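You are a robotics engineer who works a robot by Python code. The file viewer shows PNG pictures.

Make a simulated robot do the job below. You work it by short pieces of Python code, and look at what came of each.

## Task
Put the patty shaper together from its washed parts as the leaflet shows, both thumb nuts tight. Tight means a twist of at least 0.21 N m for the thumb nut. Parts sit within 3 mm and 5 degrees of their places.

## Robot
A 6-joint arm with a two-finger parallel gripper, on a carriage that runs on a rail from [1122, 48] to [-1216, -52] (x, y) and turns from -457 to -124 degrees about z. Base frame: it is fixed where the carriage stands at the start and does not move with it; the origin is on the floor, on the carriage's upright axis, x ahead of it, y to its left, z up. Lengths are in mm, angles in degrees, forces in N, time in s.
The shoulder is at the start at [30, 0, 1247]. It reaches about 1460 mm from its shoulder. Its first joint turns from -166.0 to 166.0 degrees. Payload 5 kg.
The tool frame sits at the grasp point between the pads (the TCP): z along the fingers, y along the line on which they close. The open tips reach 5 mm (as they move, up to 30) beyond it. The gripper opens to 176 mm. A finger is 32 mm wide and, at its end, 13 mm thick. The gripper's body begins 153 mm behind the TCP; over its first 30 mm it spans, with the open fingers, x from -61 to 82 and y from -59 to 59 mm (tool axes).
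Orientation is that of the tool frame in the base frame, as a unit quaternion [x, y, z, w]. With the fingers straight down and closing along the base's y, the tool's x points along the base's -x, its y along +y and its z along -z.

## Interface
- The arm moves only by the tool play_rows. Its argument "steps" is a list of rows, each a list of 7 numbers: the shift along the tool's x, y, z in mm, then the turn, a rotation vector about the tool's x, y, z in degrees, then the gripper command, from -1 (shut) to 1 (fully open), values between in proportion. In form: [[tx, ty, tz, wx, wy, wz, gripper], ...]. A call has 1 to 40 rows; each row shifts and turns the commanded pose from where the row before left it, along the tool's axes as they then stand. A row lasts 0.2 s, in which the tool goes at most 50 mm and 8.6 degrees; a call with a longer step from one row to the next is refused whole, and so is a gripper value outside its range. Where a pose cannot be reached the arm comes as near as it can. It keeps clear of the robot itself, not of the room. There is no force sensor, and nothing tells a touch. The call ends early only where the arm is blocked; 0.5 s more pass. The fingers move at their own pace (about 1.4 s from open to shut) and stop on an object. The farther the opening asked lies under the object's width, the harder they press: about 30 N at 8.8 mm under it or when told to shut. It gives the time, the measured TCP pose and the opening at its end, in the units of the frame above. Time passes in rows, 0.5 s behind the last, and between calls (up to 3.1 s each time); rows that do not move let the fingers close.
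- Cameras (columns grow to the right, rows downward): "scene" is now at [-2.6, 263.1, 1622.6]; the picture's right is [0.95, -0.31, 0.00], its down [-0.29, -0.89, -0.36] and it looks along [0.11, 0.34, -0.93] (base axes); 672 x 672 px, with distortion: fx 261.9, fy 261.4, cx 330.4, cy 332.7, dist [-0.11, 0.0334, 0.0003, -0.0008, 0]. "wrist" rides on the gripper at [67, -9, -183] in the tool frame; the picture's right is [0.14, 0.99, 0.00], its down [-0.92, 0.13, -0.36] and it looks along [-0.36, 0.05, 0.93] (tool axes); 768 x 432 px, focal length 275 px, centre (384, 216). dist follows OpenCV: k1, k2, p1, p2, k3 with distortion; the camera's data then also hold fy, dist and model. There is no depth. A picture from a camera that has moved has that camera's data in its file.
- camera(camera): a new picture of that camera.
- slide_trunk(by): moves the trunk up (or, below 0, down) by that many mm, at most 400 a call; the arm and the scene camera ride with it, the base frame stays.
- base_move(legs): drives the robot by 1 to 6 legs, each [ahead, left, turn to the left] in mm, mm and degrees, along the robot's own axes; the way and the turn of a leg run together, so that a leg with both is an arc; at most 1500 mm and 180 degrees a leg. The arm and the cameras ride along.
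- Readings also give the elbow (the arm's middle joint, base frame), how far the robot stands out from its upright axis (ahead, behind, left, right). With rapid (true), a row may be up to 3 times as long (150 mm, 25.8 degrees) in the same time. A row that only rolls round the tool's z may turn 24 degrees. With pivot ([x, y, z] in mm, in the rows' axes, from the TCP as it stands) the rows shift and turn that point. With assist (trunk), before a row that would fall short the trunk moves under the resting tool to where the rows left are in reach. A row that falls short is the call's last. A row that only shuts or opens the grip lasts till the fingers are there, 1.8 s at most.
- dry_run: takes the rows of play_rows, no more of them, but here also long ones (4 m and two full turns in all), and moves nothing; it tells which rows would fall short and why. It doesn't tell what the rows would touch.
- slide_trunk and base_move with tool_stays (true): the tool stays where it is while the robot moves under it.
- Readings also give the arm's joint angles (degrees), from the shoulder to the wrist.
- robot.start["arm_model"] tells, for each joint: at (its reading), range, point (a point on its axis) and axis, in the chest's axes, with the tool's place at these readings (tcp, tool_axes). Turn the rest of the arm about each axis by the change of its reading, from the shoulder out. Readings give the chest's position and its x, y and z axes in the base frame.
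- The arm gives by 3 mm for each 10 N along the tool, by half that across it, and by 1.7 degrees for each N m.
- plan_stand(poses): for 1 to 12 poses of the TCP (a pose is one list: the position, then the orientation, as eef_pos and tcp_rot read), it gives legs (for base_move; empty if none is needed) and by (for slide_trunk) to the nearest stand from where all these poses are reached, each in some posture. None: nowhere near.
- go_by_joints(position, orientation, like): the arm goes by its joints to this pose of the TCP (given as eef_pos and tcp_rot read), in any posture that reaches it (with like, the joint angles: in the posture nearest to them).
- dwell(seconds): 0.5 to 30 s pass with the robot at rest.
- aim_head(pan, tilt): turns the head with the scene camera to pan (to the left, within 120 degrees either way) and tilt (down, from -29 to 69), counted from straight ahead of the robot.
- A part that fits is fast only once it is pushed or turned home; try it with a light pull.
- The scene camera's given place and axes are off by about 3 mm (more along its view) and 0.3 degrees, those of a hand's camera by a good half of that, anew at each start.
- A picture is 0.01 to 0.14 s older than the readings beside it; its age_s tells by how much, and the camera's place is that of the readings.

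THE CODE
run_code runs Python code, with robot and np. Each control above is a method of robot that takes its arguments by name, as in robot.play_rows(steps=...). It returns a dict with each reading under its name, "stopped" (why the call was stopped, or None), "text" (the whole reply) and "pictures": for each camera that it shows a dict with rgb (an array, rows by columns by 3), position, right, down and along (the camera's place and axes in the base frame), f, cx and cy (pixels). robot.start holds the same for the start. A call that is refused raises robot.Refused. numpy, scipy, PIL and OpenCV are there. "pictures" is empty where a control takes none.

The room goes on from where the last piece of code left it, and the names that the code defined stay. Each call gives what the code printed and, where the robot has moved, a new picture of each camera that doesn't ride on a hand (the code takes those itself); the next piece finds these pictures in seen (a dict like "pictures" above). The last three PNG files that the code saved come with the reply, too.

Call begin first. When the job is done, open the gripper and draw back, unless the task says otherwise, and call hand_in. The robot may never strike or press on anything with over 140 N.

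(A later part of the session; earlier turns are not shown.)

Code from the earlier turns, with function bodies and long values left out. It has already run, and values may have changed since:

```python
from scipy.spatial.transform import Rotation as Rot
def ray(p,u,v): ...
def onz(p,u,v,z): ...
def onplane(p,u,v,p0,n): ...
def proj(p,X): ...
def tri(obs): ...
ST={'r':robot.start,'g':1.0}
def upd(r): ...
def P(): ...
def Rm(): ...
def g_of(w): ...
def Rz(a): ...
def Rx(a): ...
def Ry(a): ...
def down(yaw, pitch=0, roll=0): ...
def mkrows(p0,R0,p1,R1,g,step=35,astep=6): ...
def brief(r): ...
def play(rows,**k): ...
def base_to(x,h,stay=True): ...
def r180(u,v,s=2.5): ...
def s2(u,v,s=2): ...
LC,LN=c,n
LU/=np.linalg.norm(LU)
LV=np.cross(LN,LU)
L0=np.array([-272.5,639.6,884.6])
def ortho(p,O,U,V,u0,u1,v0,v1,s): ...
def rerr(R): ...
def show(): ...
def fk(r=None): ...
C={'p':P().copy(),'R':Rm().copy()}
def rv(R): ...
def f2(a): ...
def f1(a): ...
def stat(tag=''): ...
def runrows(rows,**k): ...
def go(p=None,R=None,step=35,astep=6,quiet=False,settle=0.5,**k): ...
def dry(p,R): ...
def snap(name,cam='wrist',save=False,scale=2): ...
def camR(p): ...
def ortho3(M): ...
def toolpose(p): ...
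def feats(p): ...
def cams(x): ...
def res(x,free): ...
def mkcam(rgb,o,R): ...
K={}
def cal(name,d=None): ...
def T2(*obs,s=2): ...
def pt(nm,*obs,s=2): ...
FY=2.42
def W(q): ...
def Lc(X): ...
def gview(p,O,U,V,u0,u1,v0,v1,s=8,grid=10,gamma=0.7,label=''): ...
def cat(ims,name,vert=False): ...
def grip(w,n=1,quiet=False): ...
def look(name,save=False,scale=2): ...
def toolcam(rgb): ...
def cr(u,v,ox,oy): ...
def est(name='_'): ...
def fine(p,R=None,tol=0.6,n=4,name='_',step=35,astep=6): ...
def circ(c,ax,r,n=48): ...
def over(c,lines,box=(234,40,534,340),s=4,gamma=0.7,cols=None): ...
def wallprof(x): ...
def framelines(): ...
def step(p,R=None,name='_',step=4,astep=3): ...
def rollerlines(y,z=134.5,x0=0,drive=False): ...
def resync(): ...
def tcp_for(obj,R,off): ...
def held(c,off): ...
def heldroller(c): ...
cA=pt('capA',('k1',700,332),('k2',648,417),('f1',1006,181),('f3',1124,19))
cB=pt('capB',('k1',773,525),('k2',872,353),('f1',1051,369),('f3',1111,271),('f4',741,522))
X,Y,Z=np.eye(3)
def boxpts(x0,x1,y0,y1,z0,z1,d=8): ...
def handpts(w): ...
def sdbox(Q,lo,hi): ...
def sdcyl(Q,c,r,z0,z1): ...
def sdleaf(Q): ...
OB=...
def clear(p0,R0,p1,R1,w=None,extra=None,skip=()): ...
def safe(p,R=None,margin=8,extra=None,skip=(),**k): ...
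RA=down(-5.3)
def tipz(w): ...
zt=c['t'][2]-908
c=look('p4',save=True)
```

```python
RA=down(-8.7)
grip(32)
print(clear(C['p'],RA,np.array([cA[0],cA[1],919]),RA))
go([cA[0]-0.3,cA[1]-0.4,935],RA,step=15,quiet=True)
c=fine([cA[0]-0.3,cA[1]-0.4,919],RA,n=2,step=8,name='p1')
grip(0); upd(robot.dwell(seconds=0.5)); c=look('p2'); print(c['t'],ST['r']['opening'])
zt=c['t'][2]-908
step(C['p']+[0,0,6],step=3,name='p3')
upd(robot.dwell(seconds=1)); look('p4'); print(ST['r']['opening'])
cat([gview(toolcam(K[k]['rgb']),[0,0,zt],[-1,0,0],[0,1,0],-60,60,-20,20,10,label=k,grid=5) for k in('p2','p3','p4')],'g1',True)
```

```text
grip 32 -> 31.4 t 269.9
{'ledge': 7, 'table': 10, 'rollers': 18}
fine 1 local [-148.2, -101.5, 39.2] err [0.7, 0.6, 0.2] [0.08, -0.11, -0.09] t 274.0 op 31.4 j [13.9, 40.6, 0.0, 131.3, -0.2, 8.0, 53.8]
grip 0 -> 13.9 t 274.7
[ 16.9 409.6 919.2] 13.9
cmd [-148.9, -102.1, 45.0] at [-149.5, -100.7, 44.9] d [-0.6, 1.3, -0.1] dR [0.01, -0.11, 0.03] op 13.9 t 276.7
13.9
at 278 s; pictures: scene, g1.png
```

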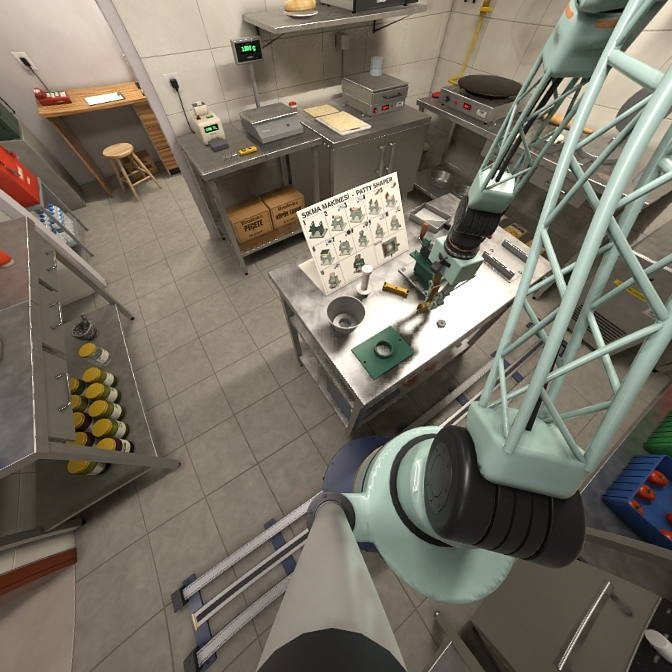

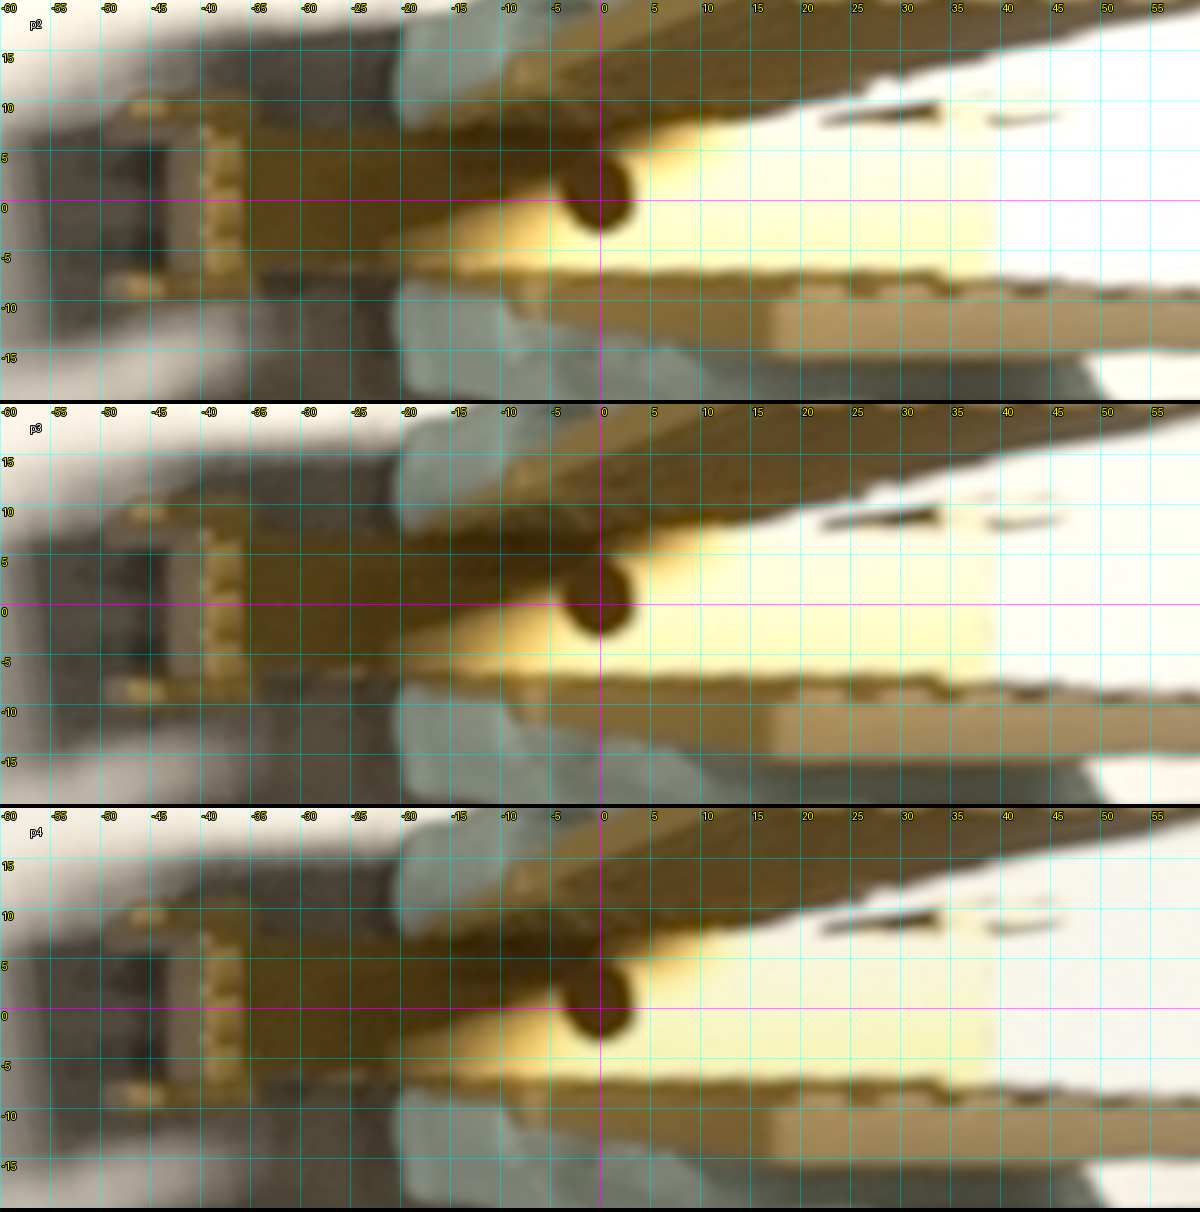

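```python
HC=np.array([0.3,0.5,39.2])  # cap bottom centre in the tool frame
step(C['p']+[0,-3,30],step=10)
assert ST['r']['opening']>12
go([cA[0],cA[1]-10,1130],step=25)
RC90=down(FY+90)
capx=boxpts(-46,46,-10,10,11,39.2)
safe(tcp_for([72,0,215],RC90,HC),RC90,extra=capx)
c=fine(tcp_for([72,0,196],RC90,HC),RC90,n=3,step=10,name='p5',tol=0.5)
print(held(c,HC))
def caplines(c):
    f=lambda q:c['t']+(np.array(q,float)+[HC[0],HC[1],0])@c['R'].T
    return [f([[-39.5,-7,z],[39.5,-7,z],[39.5,7,z],[-39.5,7,z],[-39.5,-7,z]]) for z in(HC[2]-28,HC[2])]+[f(circ([0,0,HC[2]-28],[0,0,1],3.7))]
over(c,framelines()+caplines(c),box=(314,90,614,330),s=5).save('g2.png')
```

```text
cmd [-149.0, -105.1, 75.0] at [-149.0, -104.8, 75.0] d [0.0, 0.3, -0.0] dR [-0.0, -0.13, -0.01] op 13.9 t 279.5
 t 282.0 C [16.8, 399.5, 1130.0] d [-1.9, -0.9, 0.1] dfk [-0.7, 0.1, 0.6] dR [-0.02, -0.23, -0.02] op 13.9 j [14.6, 20.7, 0.0, 127.3, -0.1, 31.8, 53.0]
-> [233.3, 520.7, 1134.2] {'studs': 24, 'wallL': 42, 'wallR': 44} [19.3, 36.1, 0.0, 95.5, -0.1, 48.0, -52.4]
fine 2 local [72.5, 0.8, 235.0] err [-0.0, 0.5, -0.2] [-0.22, -0.13, 0.09] t 289.5 op 13.9 j [19.1, 37.3, 0.0, 95.8, -0.3, 46.9, -52.6]
[ 72.1   0.3 195.8]
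at 289 s; pictures: scene, g2.png
```

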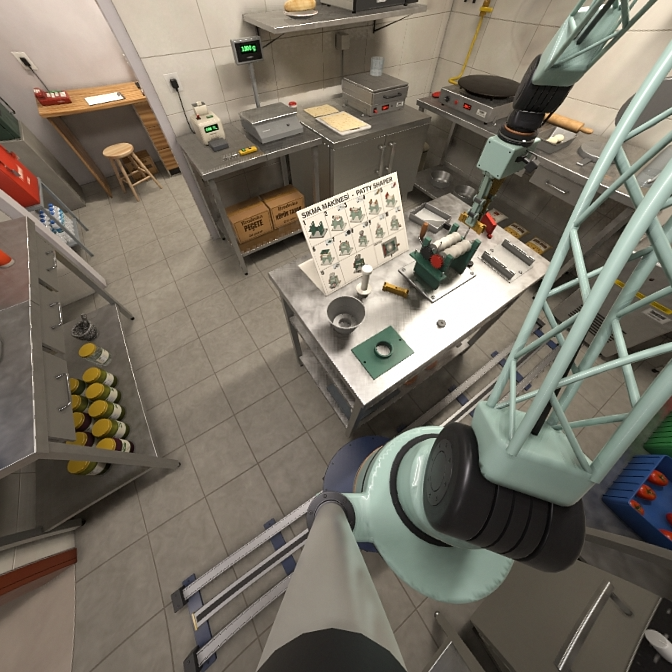

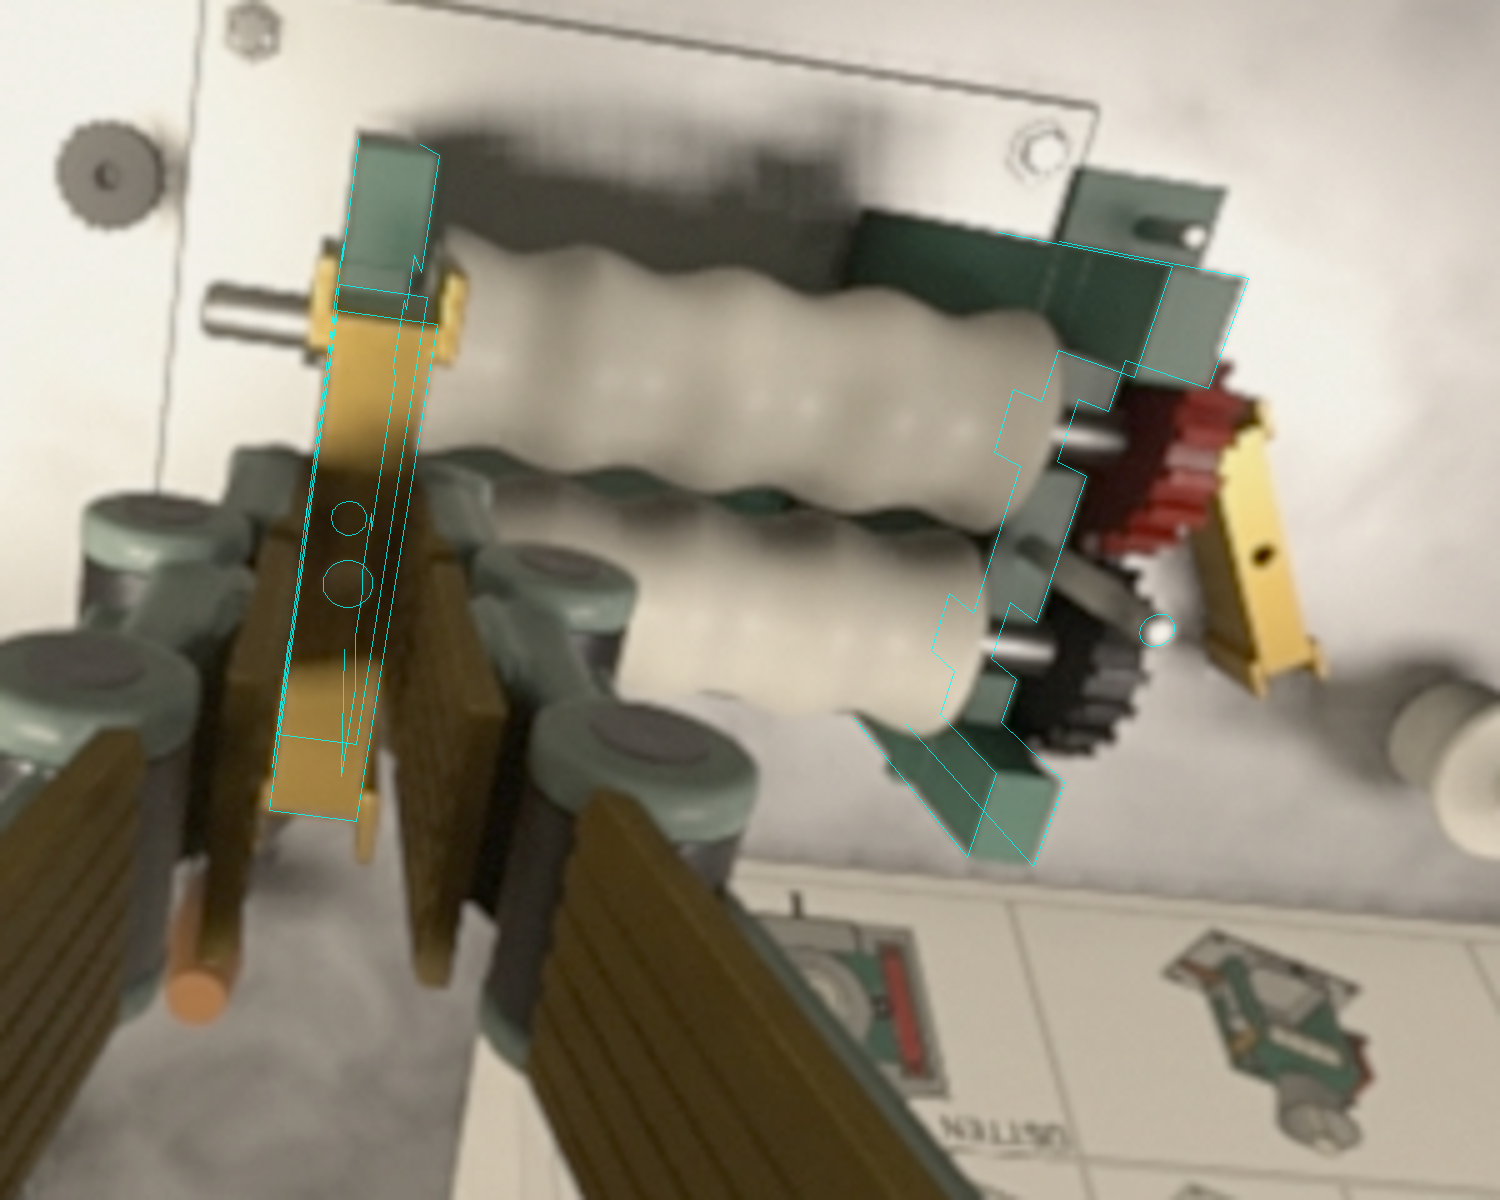

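```python
def lower(obj,R,off,zs,lim=2.0,name='p6'):
    for z in zs:
        c=step(tcp_for([obj[0],obj[1],z],R,off),R,name=name); h=held(c,off); print('   obj',f1(h))
        if h[2]>z+lim or ST['bad']: return c,False
    return c,True
c,ok=lower([72,0],RC90,HC,[191.5,187,182,172,166,158])
over(c,framelines()+caplines(c),box=(314,90,614,330),s=5).save('g2.png')
```

```text
cmd [72.5, 0.3, 230.7] at [73.8, 0.6, 230.7] d [1.3, 0.3, -0.0] dR [-0.19, -0.04, 0.16] op 13.9 t 290.7
   obj [73.3, 0.2, 191.5]
cmd [72.5, 0.3, 226.2] at [72.1, -0.5, 225.5] d [-0.4, -0.8, -0.7] dR [-0.17, -0.05, 0.03] op 13.9 t 291.8
   obj [71.7, -1.0, 186.3]
cmd [72.5, 0.3, 221.2] at [72.5, -0.9, 219.0] d [0.0, -1.2, -2.2] dR [-0.02, -0.04, 0.03] op 13.9 t 293.2
   obj [72.1, -1.2, 179.8]
cmd [72.5, 0.3, 211.2] at [72.4, -0.3, 210.8] d [-0.1, -0.6, -0.4] dR [-0.18, -0.12, 0.05] op 13.9 t 294.6
   obj [72.0, -0.7, 171.6]
cmd [72.5, 0.3, 205.2] at [72.4, -0.4, 208.8] d [-0.1, -0.7, 3.6] dR [-0.54, -0.11, 0.11] op 13.9 t 295.7
   obj [72.0, -1.1, 169.6]
at 296 s; pictures: scene, g2.png
```

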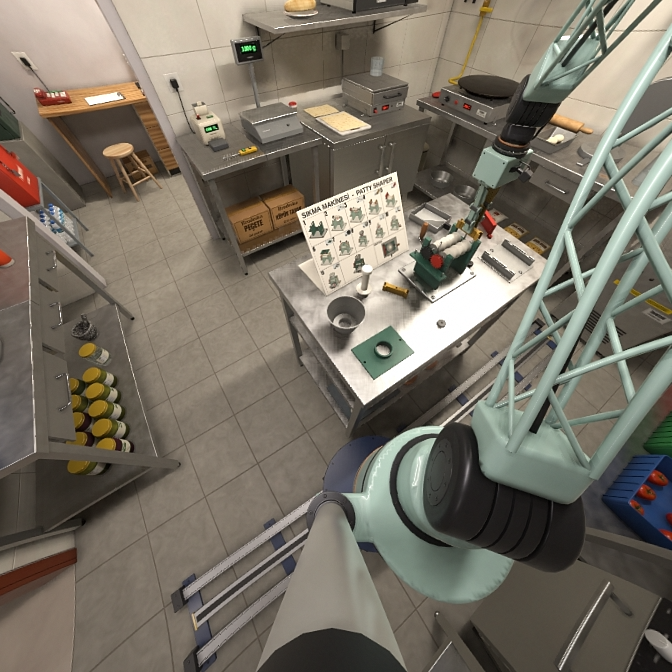

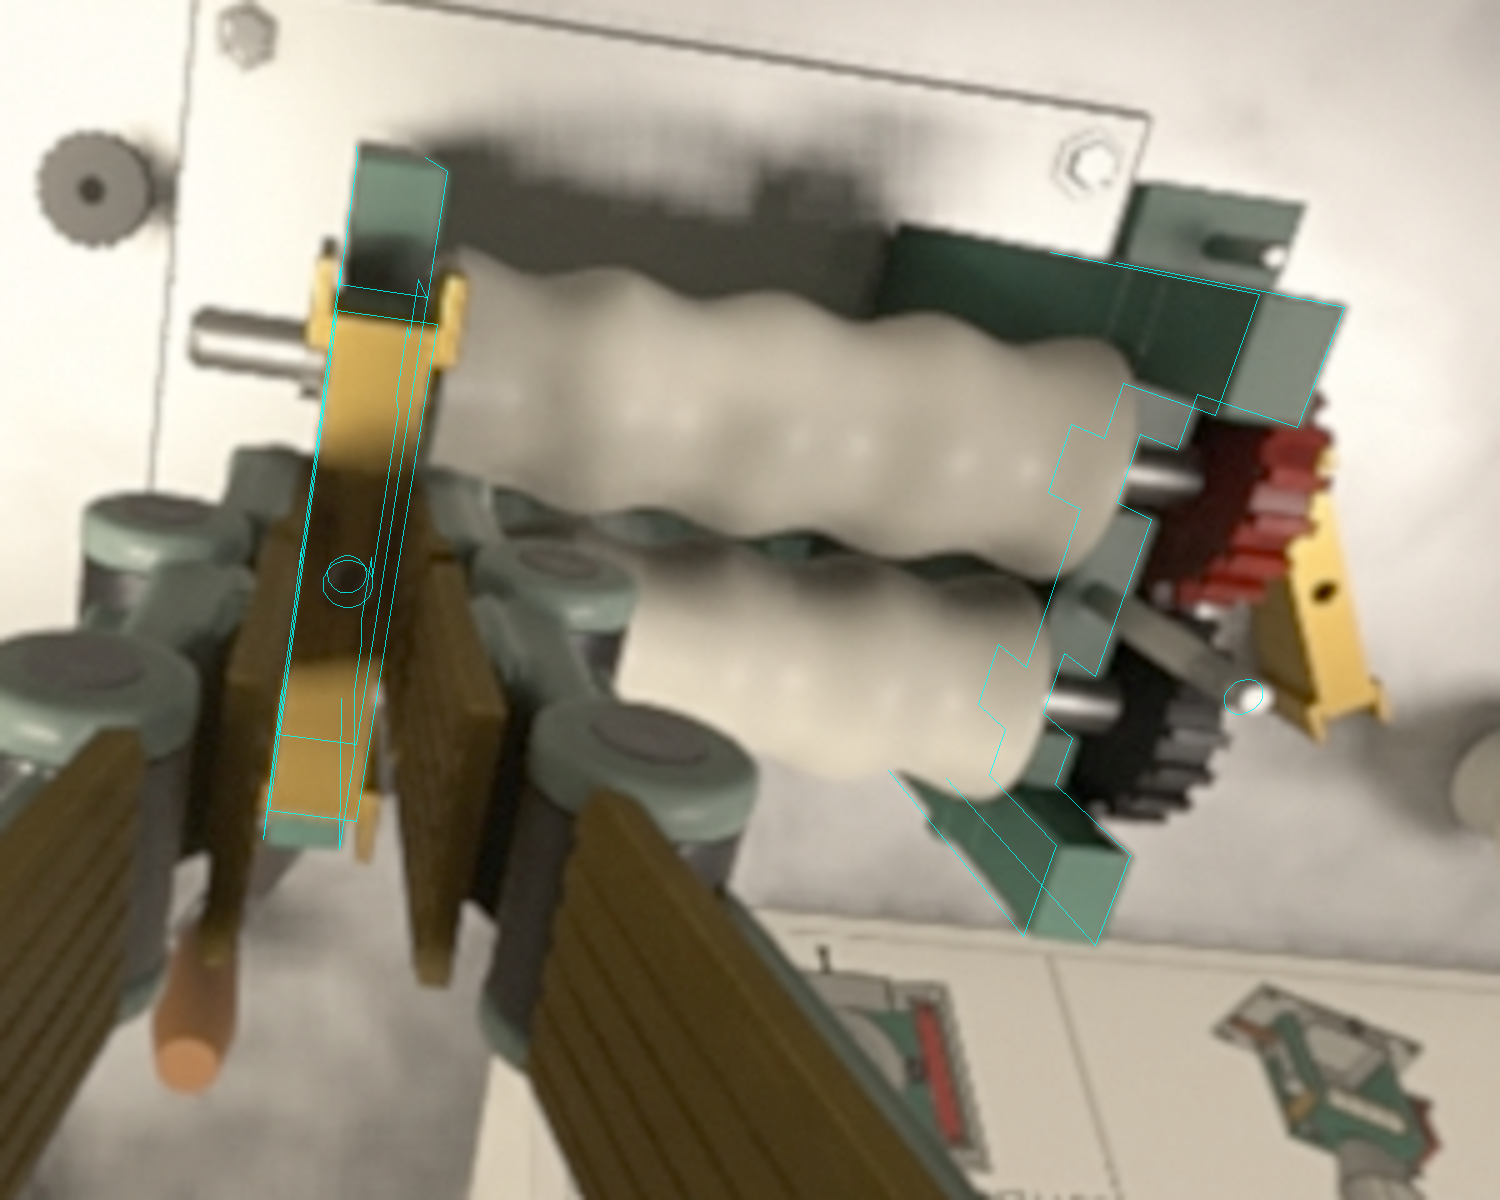

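```python
c=step(tcp_for([72,0,170],RC90,HC)); print(held(c,HC))
c=step(tcp_for([72,1.3,168.3],RC90,HC)); print(held(c,HC))
c,ok=lower([72,1.0],RC90,HC,[165,158,151,147.5])
over(c,framelines()+caplines(c),box=(314,90,614,330),s=5).save('g2.png')
```

```text
cmd [72.5, 0.3, 209.2] at [72.0, -0.7, 208.9] d [-0.5, -1.0, -0.3] dR [-0.1, -0.17, 0.07] op 13.9 t 296.8
[ 71.7  -1.1 169.7]
cmd [72.5, 1.6, 207.5] at [71.5, 1.4, 207.4] d [-1.0, -0.2, -0.1] dR [-0.31, -0.08, 0.06] op 13.9 t 298.0
[ 71.1   0.9 168.2]
cmd [72.5, 1.3, 204.2] at [72.3, -0.4, 204.2] d [-0.2, -1.7, -0.0] dR [-0.26, -0.05, -0.01] op 13.9 t 299.0
   obj [71.8, -0.9, 165.0]
cmd [72.5, 1.3, 197.2] at [72.0, 0.3, 197.2] d [-0.5, -1.0, -0.0] dR [-0.11, -0.03, 0.07] op 13.9 t 300.2
   obj [71.5, -0.1, 158.0]
cmd [72.5, 1.3, 190.2] at [72.8, 1.4, 189.8] d [0.3, 0.1, -0.4] dR [-0.17, -0.11, 0.08] op 13.9 t 301.6
   obj [72.4, 0.9, 150.6]
cmd [72.5, 1.3, 186.7] at [72.3, 1.3, 187.3] d [-0.2, 0.0, 0.6] dR [-0.3, 0.03, 0.17] op 13.9 t 302.6
   obj [71.8, 0.8, 148.1]
at 303 s; pictures: scene, g2.png
```

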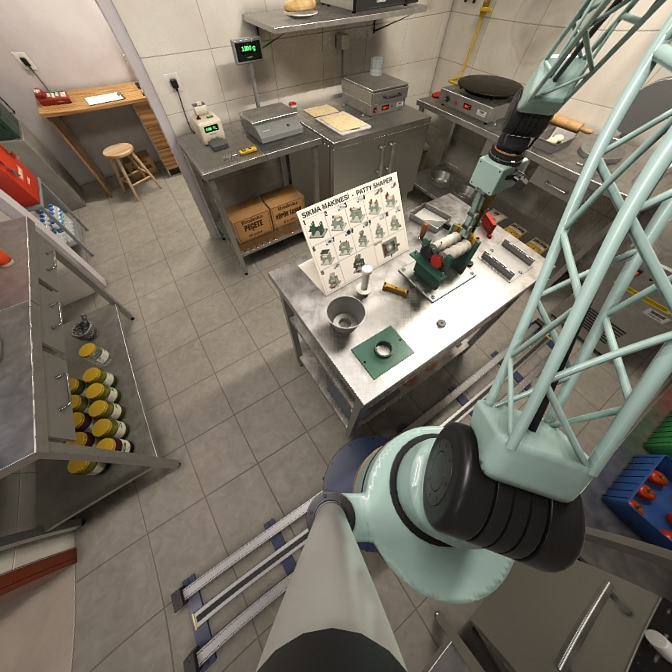

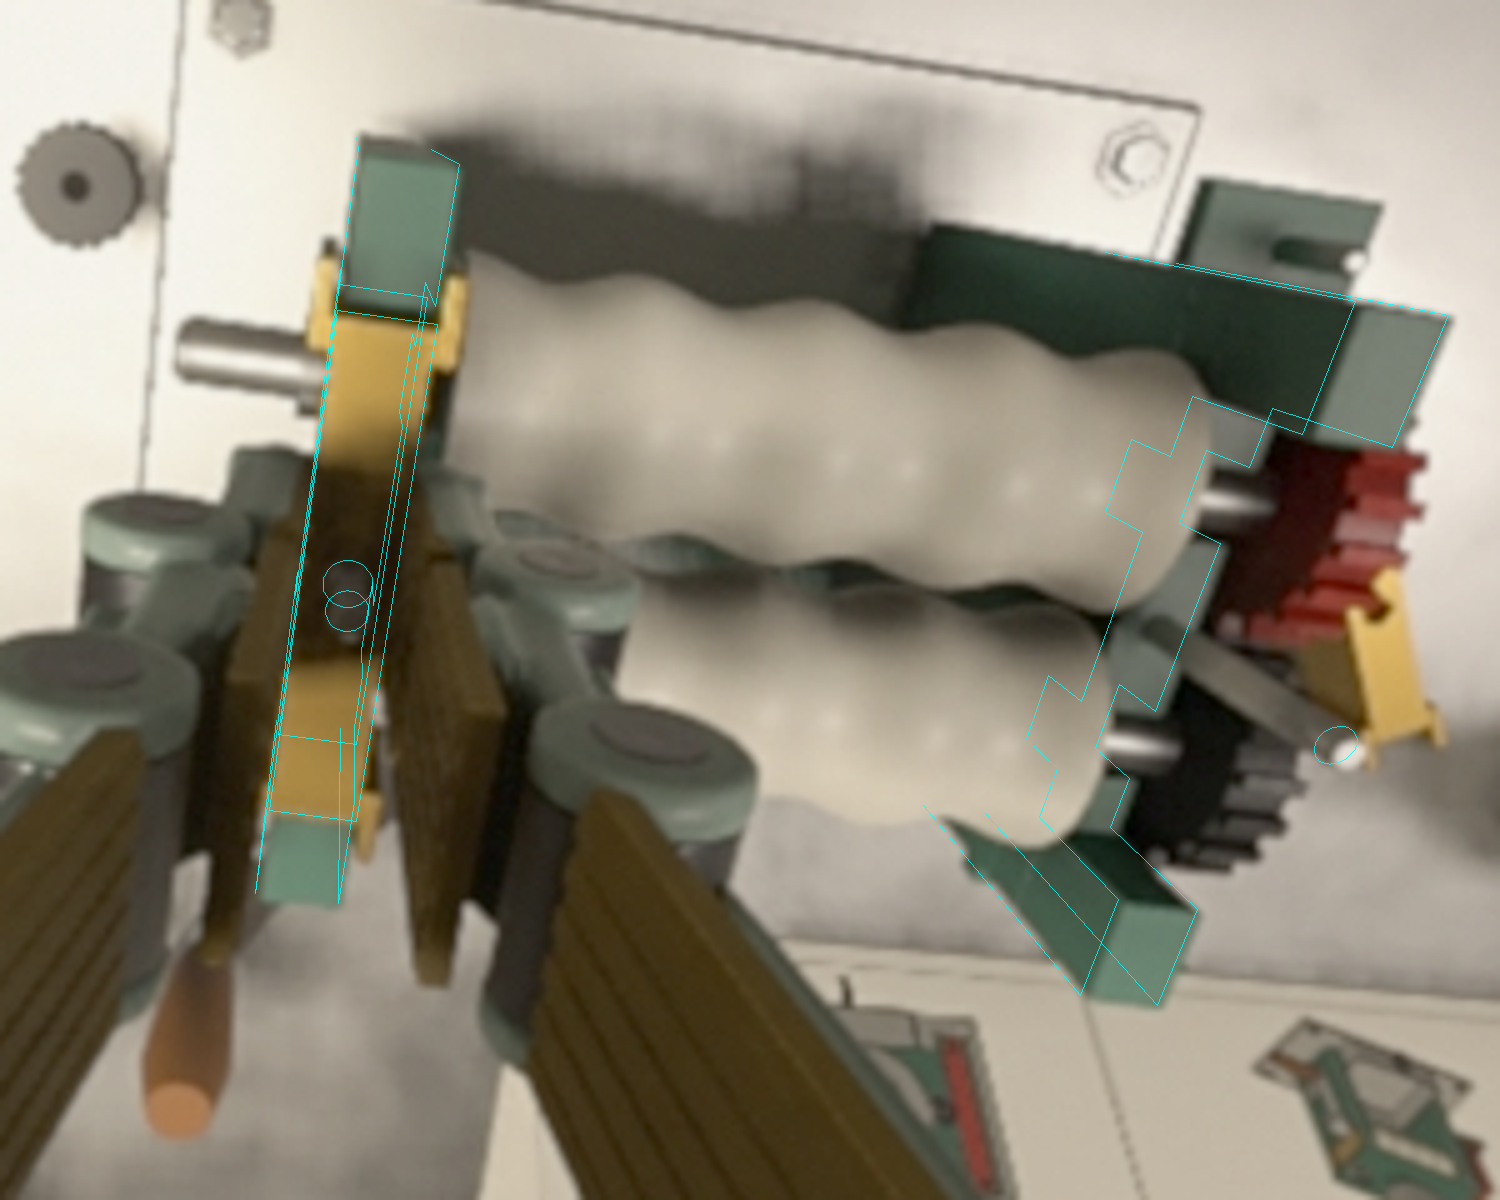

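```python
c,ok=lower([72,0.8],RC90,HC,[145.5])
grip(26); upd(robot.dwell(seconds=0.5))
go(C['p']+[0,0,60],step=15)
grip(60)
safe(W([20,-10,240]),down(FY+90,15))
c=look('q4')
def capmodel(x,z0=141): 
    return [W([[x-7,-39.5,z],[x+7,-39.5,z],[x+7,39.5,z],[x-7,39.5,z],[x-7,-39.5,z]]) for z in(z0,z0+28)]
over(c,framelines()+capmodel(72),box=(244,90,504,290),s=5.5).save('g2.png')
```

```text
cmd [72.5, 1.1, 184.7] at [72.4, 0.7, 185.0] d [-0.1, -0.4, 0.3] dR [-0.2, -0.12, 0.14] op 13.9 t 303.8
   obj [71.9, 0.3, 145.8]
grip 26 -> 26.4 t 304.3
 t 306.6 C [233.3, 521.5, 1124.7] d [-0.7, -0.9, 1.1] dfk [-0.2, -0.2, -0.2] dR [-0.08, -0.08, 0.01] op 26.4 j [19.1, 36.8, 0.0, 95.4, -0.3, 47.9, -52.6]
grip 60 -> 60.2 t 307.3
-> [181.3, 508.2, 1120.0] {'studs': 20, 'wallR': 37, 'rollers': 50} [22.9, 31.2, 0.0, 110.2, 23.3, 32.6, -76.0]
at 310 s; pictures: scene, g2.png
```

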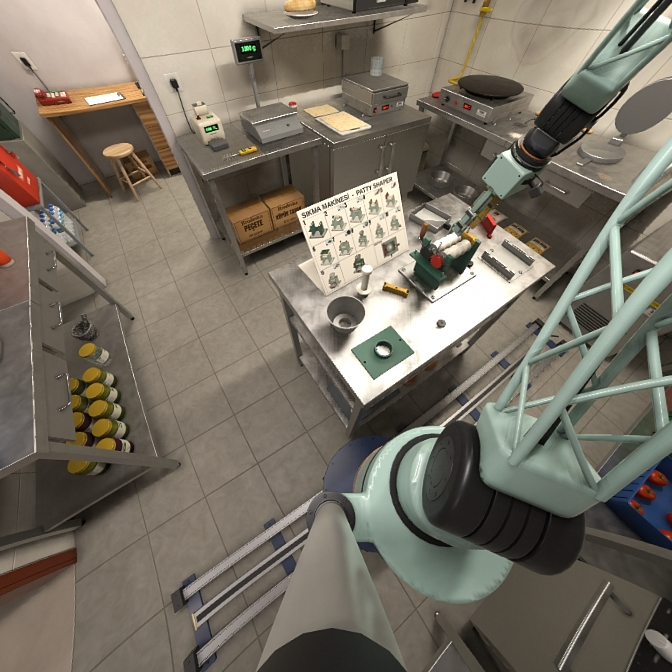

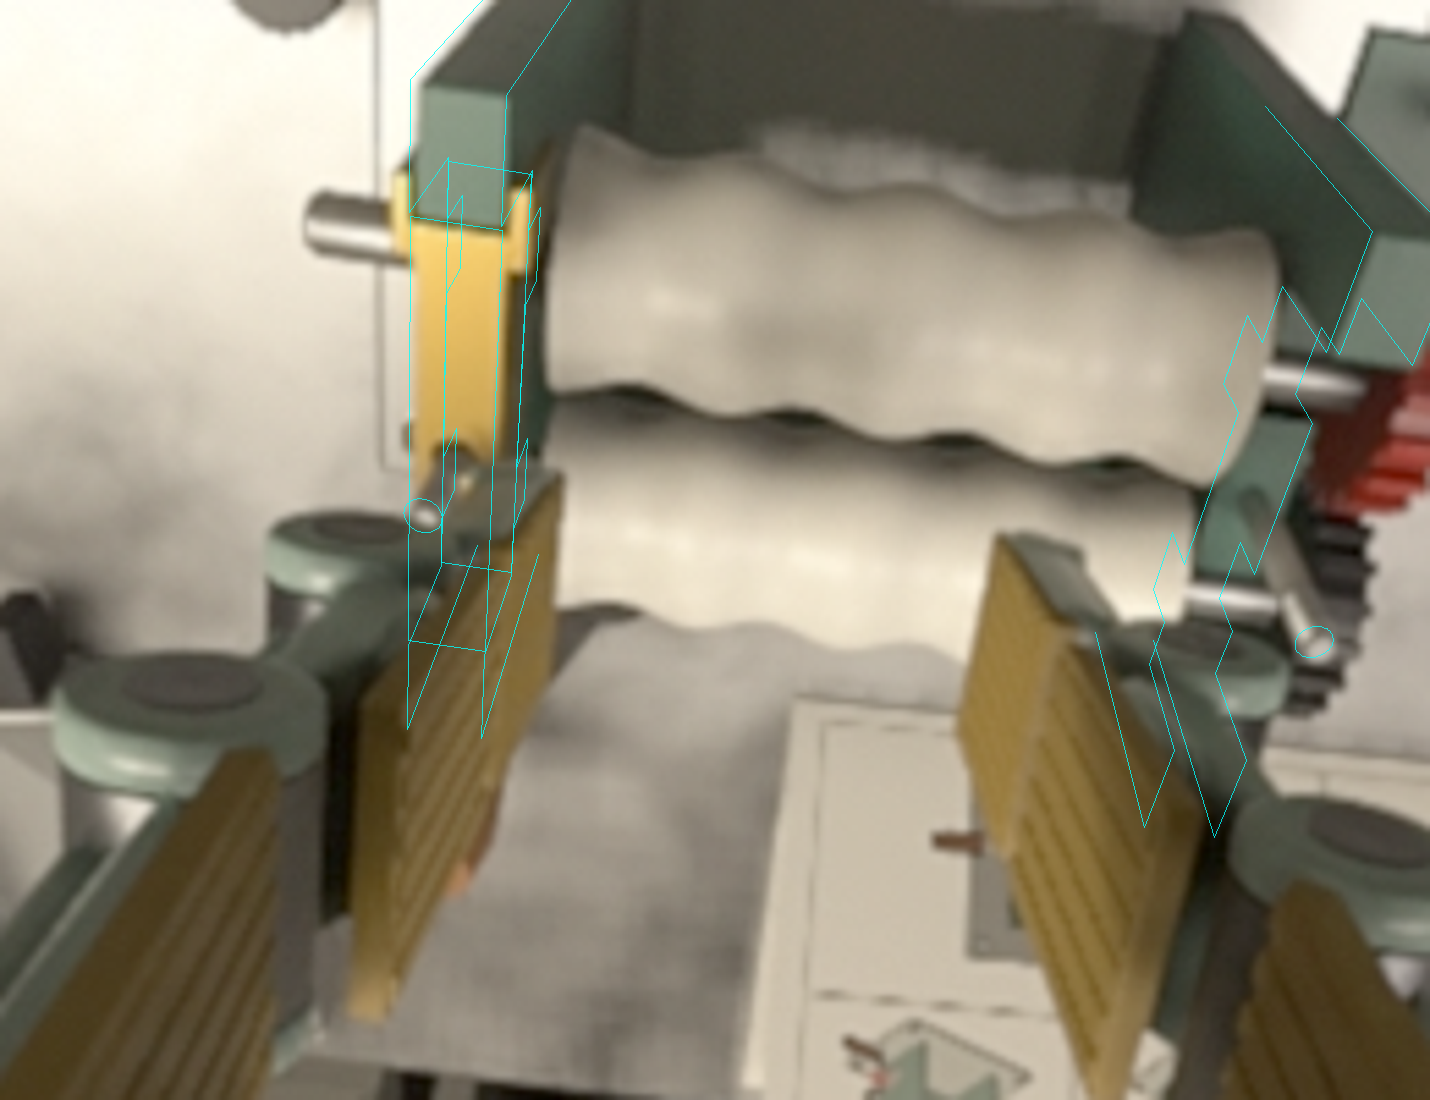

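```python
RB=down(125.7)
grip(32)
safe([cB[0],cB[1],1120],RB,settle=0)
safe([cB[0],cB[1],960],RB)
c=fine([cB[0],cB[1],945],RB,n=2,step=10,name='p1')
gview(c,[cB[0],cB[1],908],-RB[:,0],RB[:,1],-60,60,-25,25,10,grid=5).save('g1.png')
print(clear(C['p'],RB,np.array([cB[0],cB[1],919]),RB))
```

```text
grip 32 -> 32.5 t 310.3
-> [-43.6, 529.0, 1120.0] {'studs': 18, 'wallL': 38, 'wallR': 41} [2.0, 25.5, 0.0, 120.3, -0.7, 33.9, -68.5]
-> [-43.6, 529.0, 960.0] {'ledge': 37, 'rollers': 44, 'table': 51} [2.1, 38.2, 0.0, 124.4, -0.6, 17.3, -68.5]
fine 1 local [-203.2, 18.8, 63.6] err [0.6, -1.5, -1.4] [-0.09, -0.21, 0.16] t 316.6 op 32.5 j [2.2, 39.8, 0.0, 124.4, -0.6, 15.6, -68.6]
{'table': 10, 'ledge': 33, 'wallL': 34}
at 317 s; pictures: scene, g1.png
```

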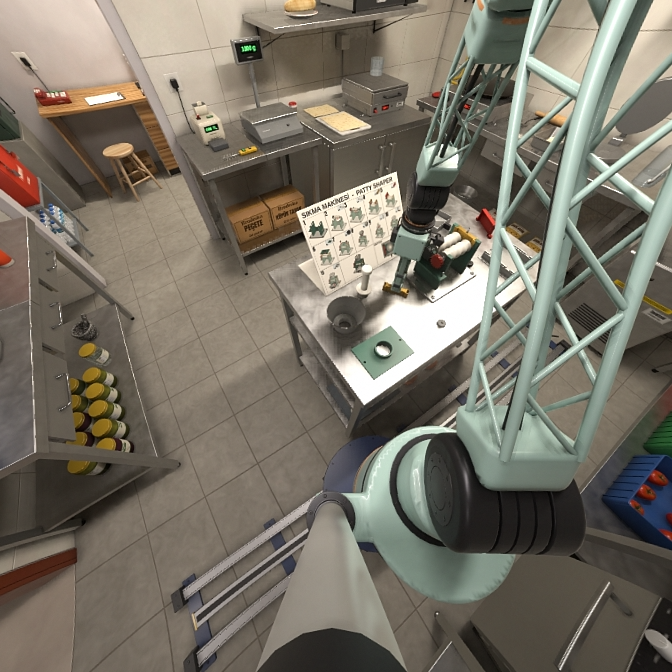

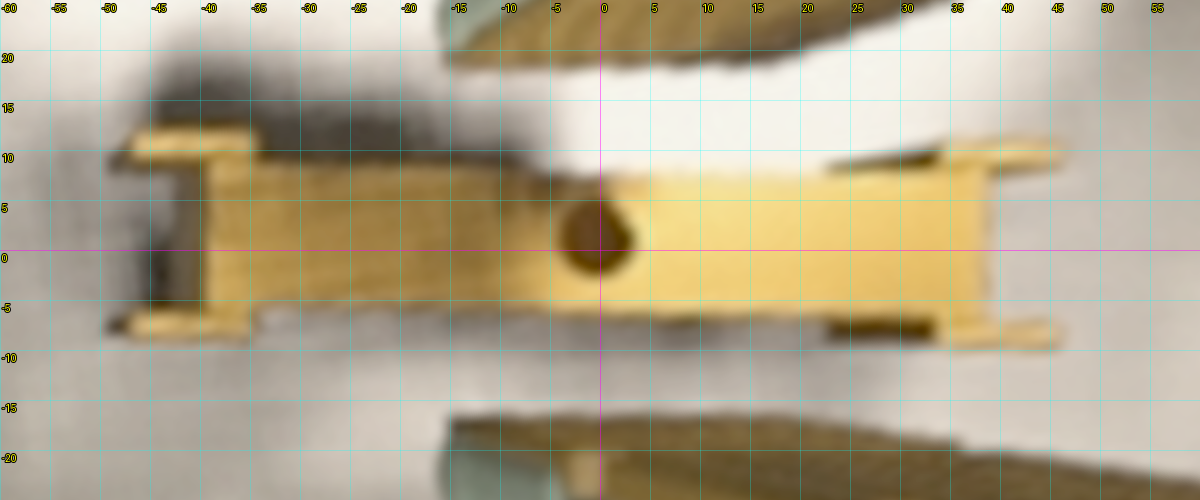

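```python
RB=down(125.1)
tb=np.array([cB[0],cB[1],919])+RB[:,1]*0.6
c=fine(tb,RB,n=2,step=8,name='p1')
grip(0); upd(robot.dwell(seconds=0.5)); c=look('p2'); print(c['t'],ST['r']['opening'])
zt=c['t'][2]-908
step(C['p']+[0,0,6],step=3,name='p3')
step(C['p']+[0,0,30],step=10,name='p4')
cat([gview(toolcam(K[k]['rgb']),[0,0,zt],[-1,0,0],[0,1,0],-60,60,-20,20,10,label=k,grid=5) for k in('p2','p4')],'g1',True)
```

```text
fine 1 local [-202.6, 19.8, 38.2] err [1.7, -0.2, -0.8] [0.29, 0.14, -0.31] t 319.5 op 32.5 j [2.5, 42.1, 0.0, 124.5, 1.5, 13.3, -69.9]
grip 0 -> 14.2 t 320.3
[-42.2 528.7 918.2] 14.2
cmd [-204.3, 19.9, 45.0] at [-202.5, 20.3, 43.1] d [1.8, 0.4, -1.9] dR [0.3, 0.23, -0.3] op 14.2 t 322.1
cmd [-204.3, 19.9, 75.0] at [-204.5, 20.9, 74.6] d [-0.2, 0.9, -0.4] dR [0.37, 0.23, -0.27] op 14.2 t 323.6
at 324 s; pictures: scene, g1.png
```

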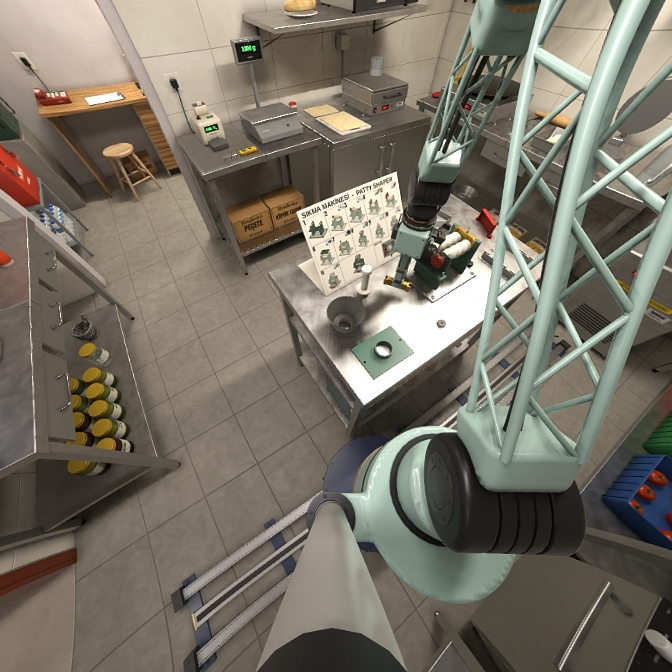

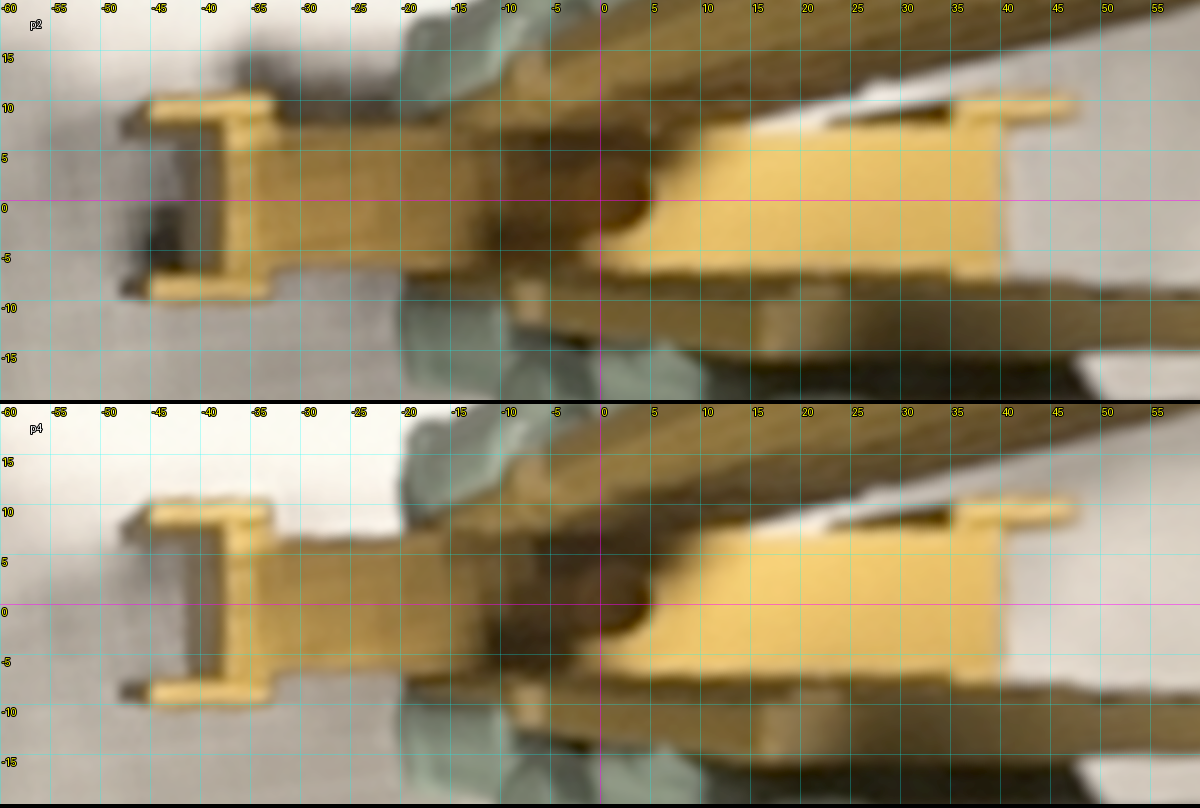

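```python
HC=np.array([-1.25,0.4,38.2])
go([cB[0],cB[1],1130],step=25,quiet=True,settle=0)
safe(tcp_for([-72,0.3,215],RC90,HC),RC90,extra=capx)
c=fine(tcp_for([-72,0.3,197],RC90,HC),RC90,n=3,step=10,name='p5',tol=0.5)
print(held(c,HC))
c,ok=lower([-72,0.3],RC90,HC,[192,187,180,172,166,158,150])
over(c,framelines()+caplines(c),box=(154,90,454,330),s=5).save('g2.png')
```

```text
-> [89.4, 513.4, 1133.2] {'studs': 23, 'wallL': 43, 'rollers': 56} [12.8, 28.8, 0.0, 110.5, 0.6, 40.6, -46.6]
fine 2 local [-72.4, -1.9, 234.7] err [-0.8, -0.9, -0.5] [-0.39, 0.02, 0.31] t 331.9 op 14.2 j [12.0, 30.1, 0.0, 111.2, -0.3, 39.1, -45.6]
[-72.8  -0.9 196.4]
cmd [-71.6, -0.9, 230.2] at [-71.2, -0.8, 229.9] d [0.4, 0.2, -0.3] dR [-0.39, 0.05, 0.21] op 14.2 t 333.3
   obj [-71.6, 0.2, 191.7]
cmd [-71.6, -0.9, 225.2] at [-71.6, -0.5, 225.3] d [-0.0, 0.5, 0.1] dR [-0.39, 0.16, 0.24] op 14.2 t 334.4
   obj [-72.1, 0.5, 187.1]
cmd [-71.6, -0.9, 218.2] at [-72.5, -0.2, 217.7] d [-0.9, 0.7, -0.5] dR [-0.48, 0.14, 0.26] op 14.2 t 335.6
   obj [-73.0, 0.7, 179.5]
cmd [-71.6, -0.9, 210.2] at [-72.8, -1.5, 209.7] d [-1.2, -0.5, -0.5] dR [-0.39, 0.17, 0.2] op 14.2 t 336.9
   obj [-73.4, -0.5, 171.5]
cmd [-71.6, -0.9, 204.2] at [-72.3, -1.5, 203.5] d [-0.7, -0.5, -0.7] dR [-0.24, -0.12, 0.1] op 14.2 t 338.0
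   obj [-72.6, -0.4, 165.3]
cmd [-71.6, -0.9, 196.2] at [-72.0, -1.4, 195.1] d [-0.4, -0.4, -1.1] dR [-0.47, -0.04, -0.07] op 14.2 t 339.3
   obj [-72.4, -0.4, 156.9]
cmd [-71.6, -0.9, 188.2] at [-72.7, -0.9, 186.7] d [-1.1, 0.0, -1.5] dR [-0.52, -0.04, 0.13] op 14.2 t 340.5
   obj [-73.1, -0.0, 148.5]
at 340 s; pictures: scene, g2.png
```

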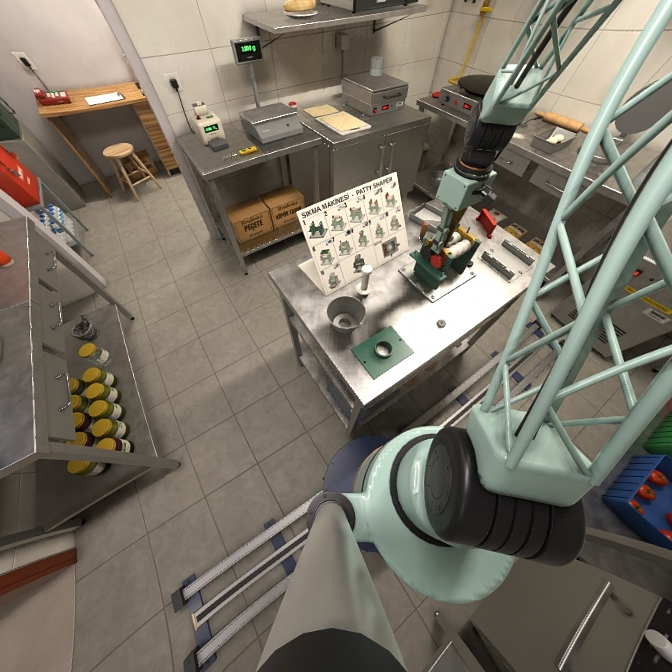

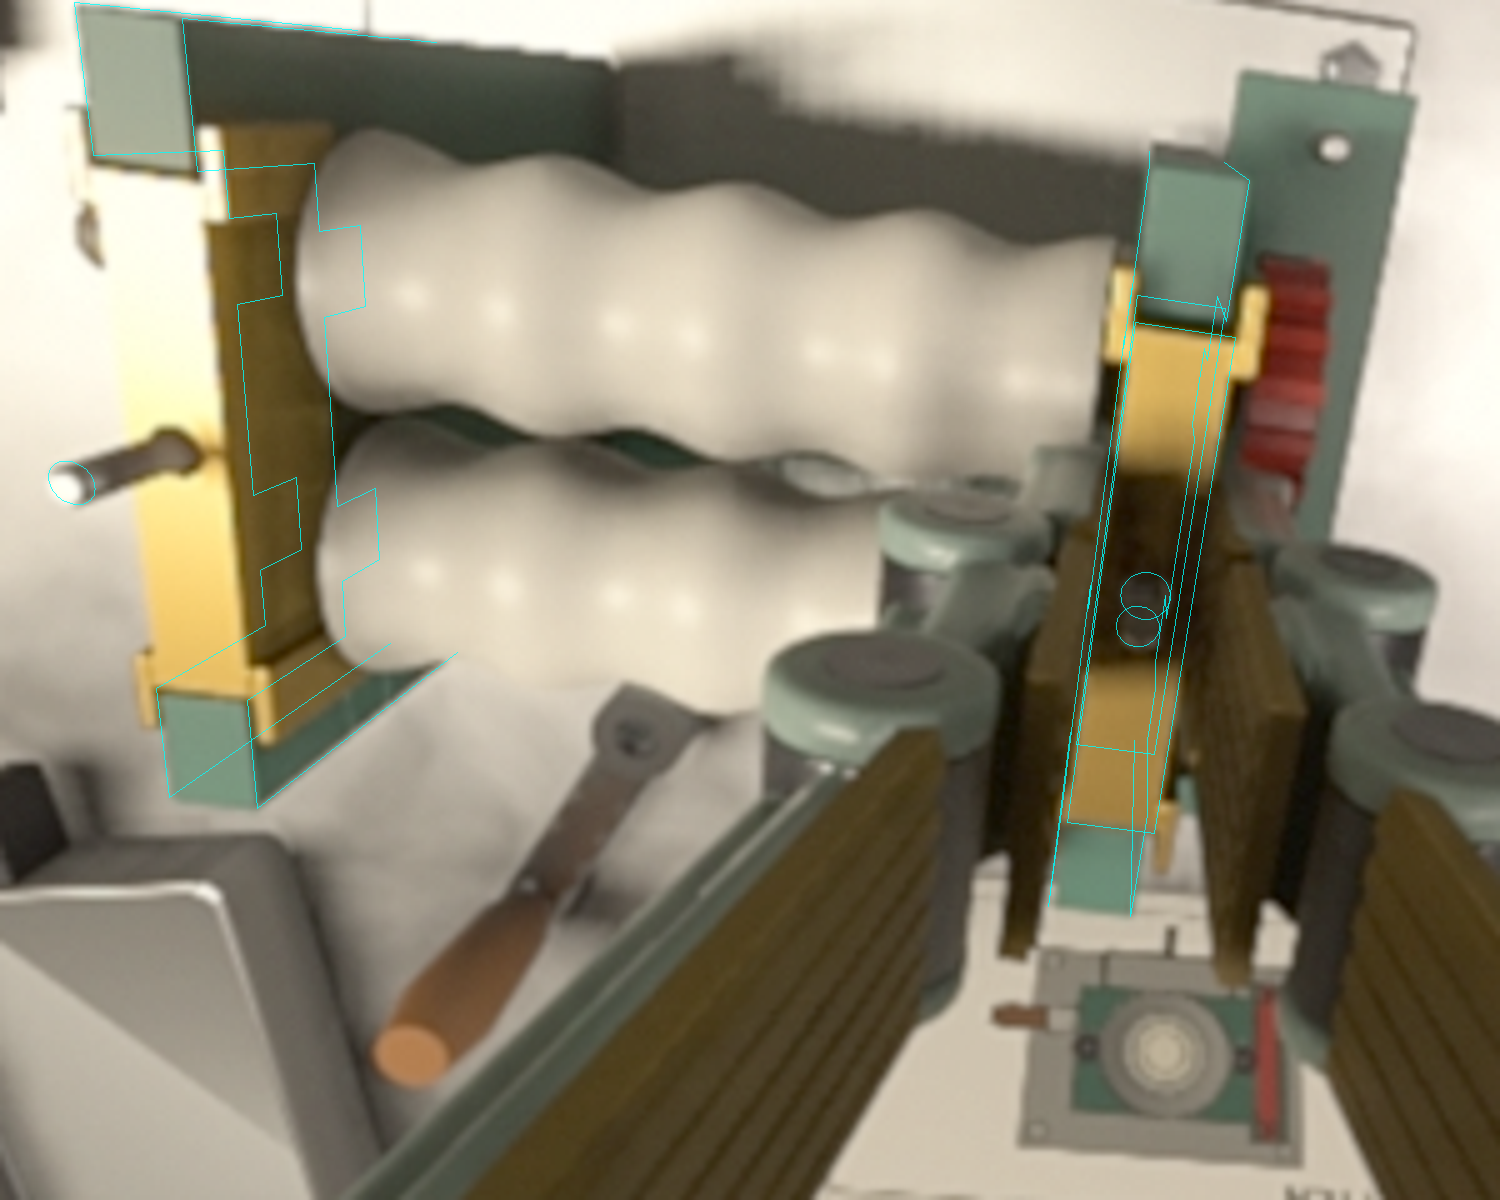

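```python
grip(26); upd(robot.dwell(seconds=0.5))
go(C['p']+[0,0,60],step=15,quiet=True)
grip(176)
safe(W([-40,0,215]),down(FY,20))
c=look('q5',save=True)
safe(W([-90,20,215]),down(FY+90,0))
c2=look('q6',save=True)
over(c,framelines()+capmodel(72)+capmodel(-72),box=(244,40,524,320),s=4.5).save('g2.png')
```

```text
grip 26 -> 26.5 t 341.2
grip 176 -> 175.7 t 344.9
-> [121.0, 515.7, 1095.0] {'wallL': 43, 'rollers': 59, 'studs': 62} [6.9, 29.6, 0.0, 119.8, -41.9, 22.8, 86.7]
-> [70.2, 533.5, 1095.0] {'wallL': 40, 'rollers': 53, 'studs': 54} [9.8, 31.5, 0.0, 111.8, -0.1, 36.8, -43.7]
at 353 s; pictures: scene, q5.png, q6.png, g2.png
```

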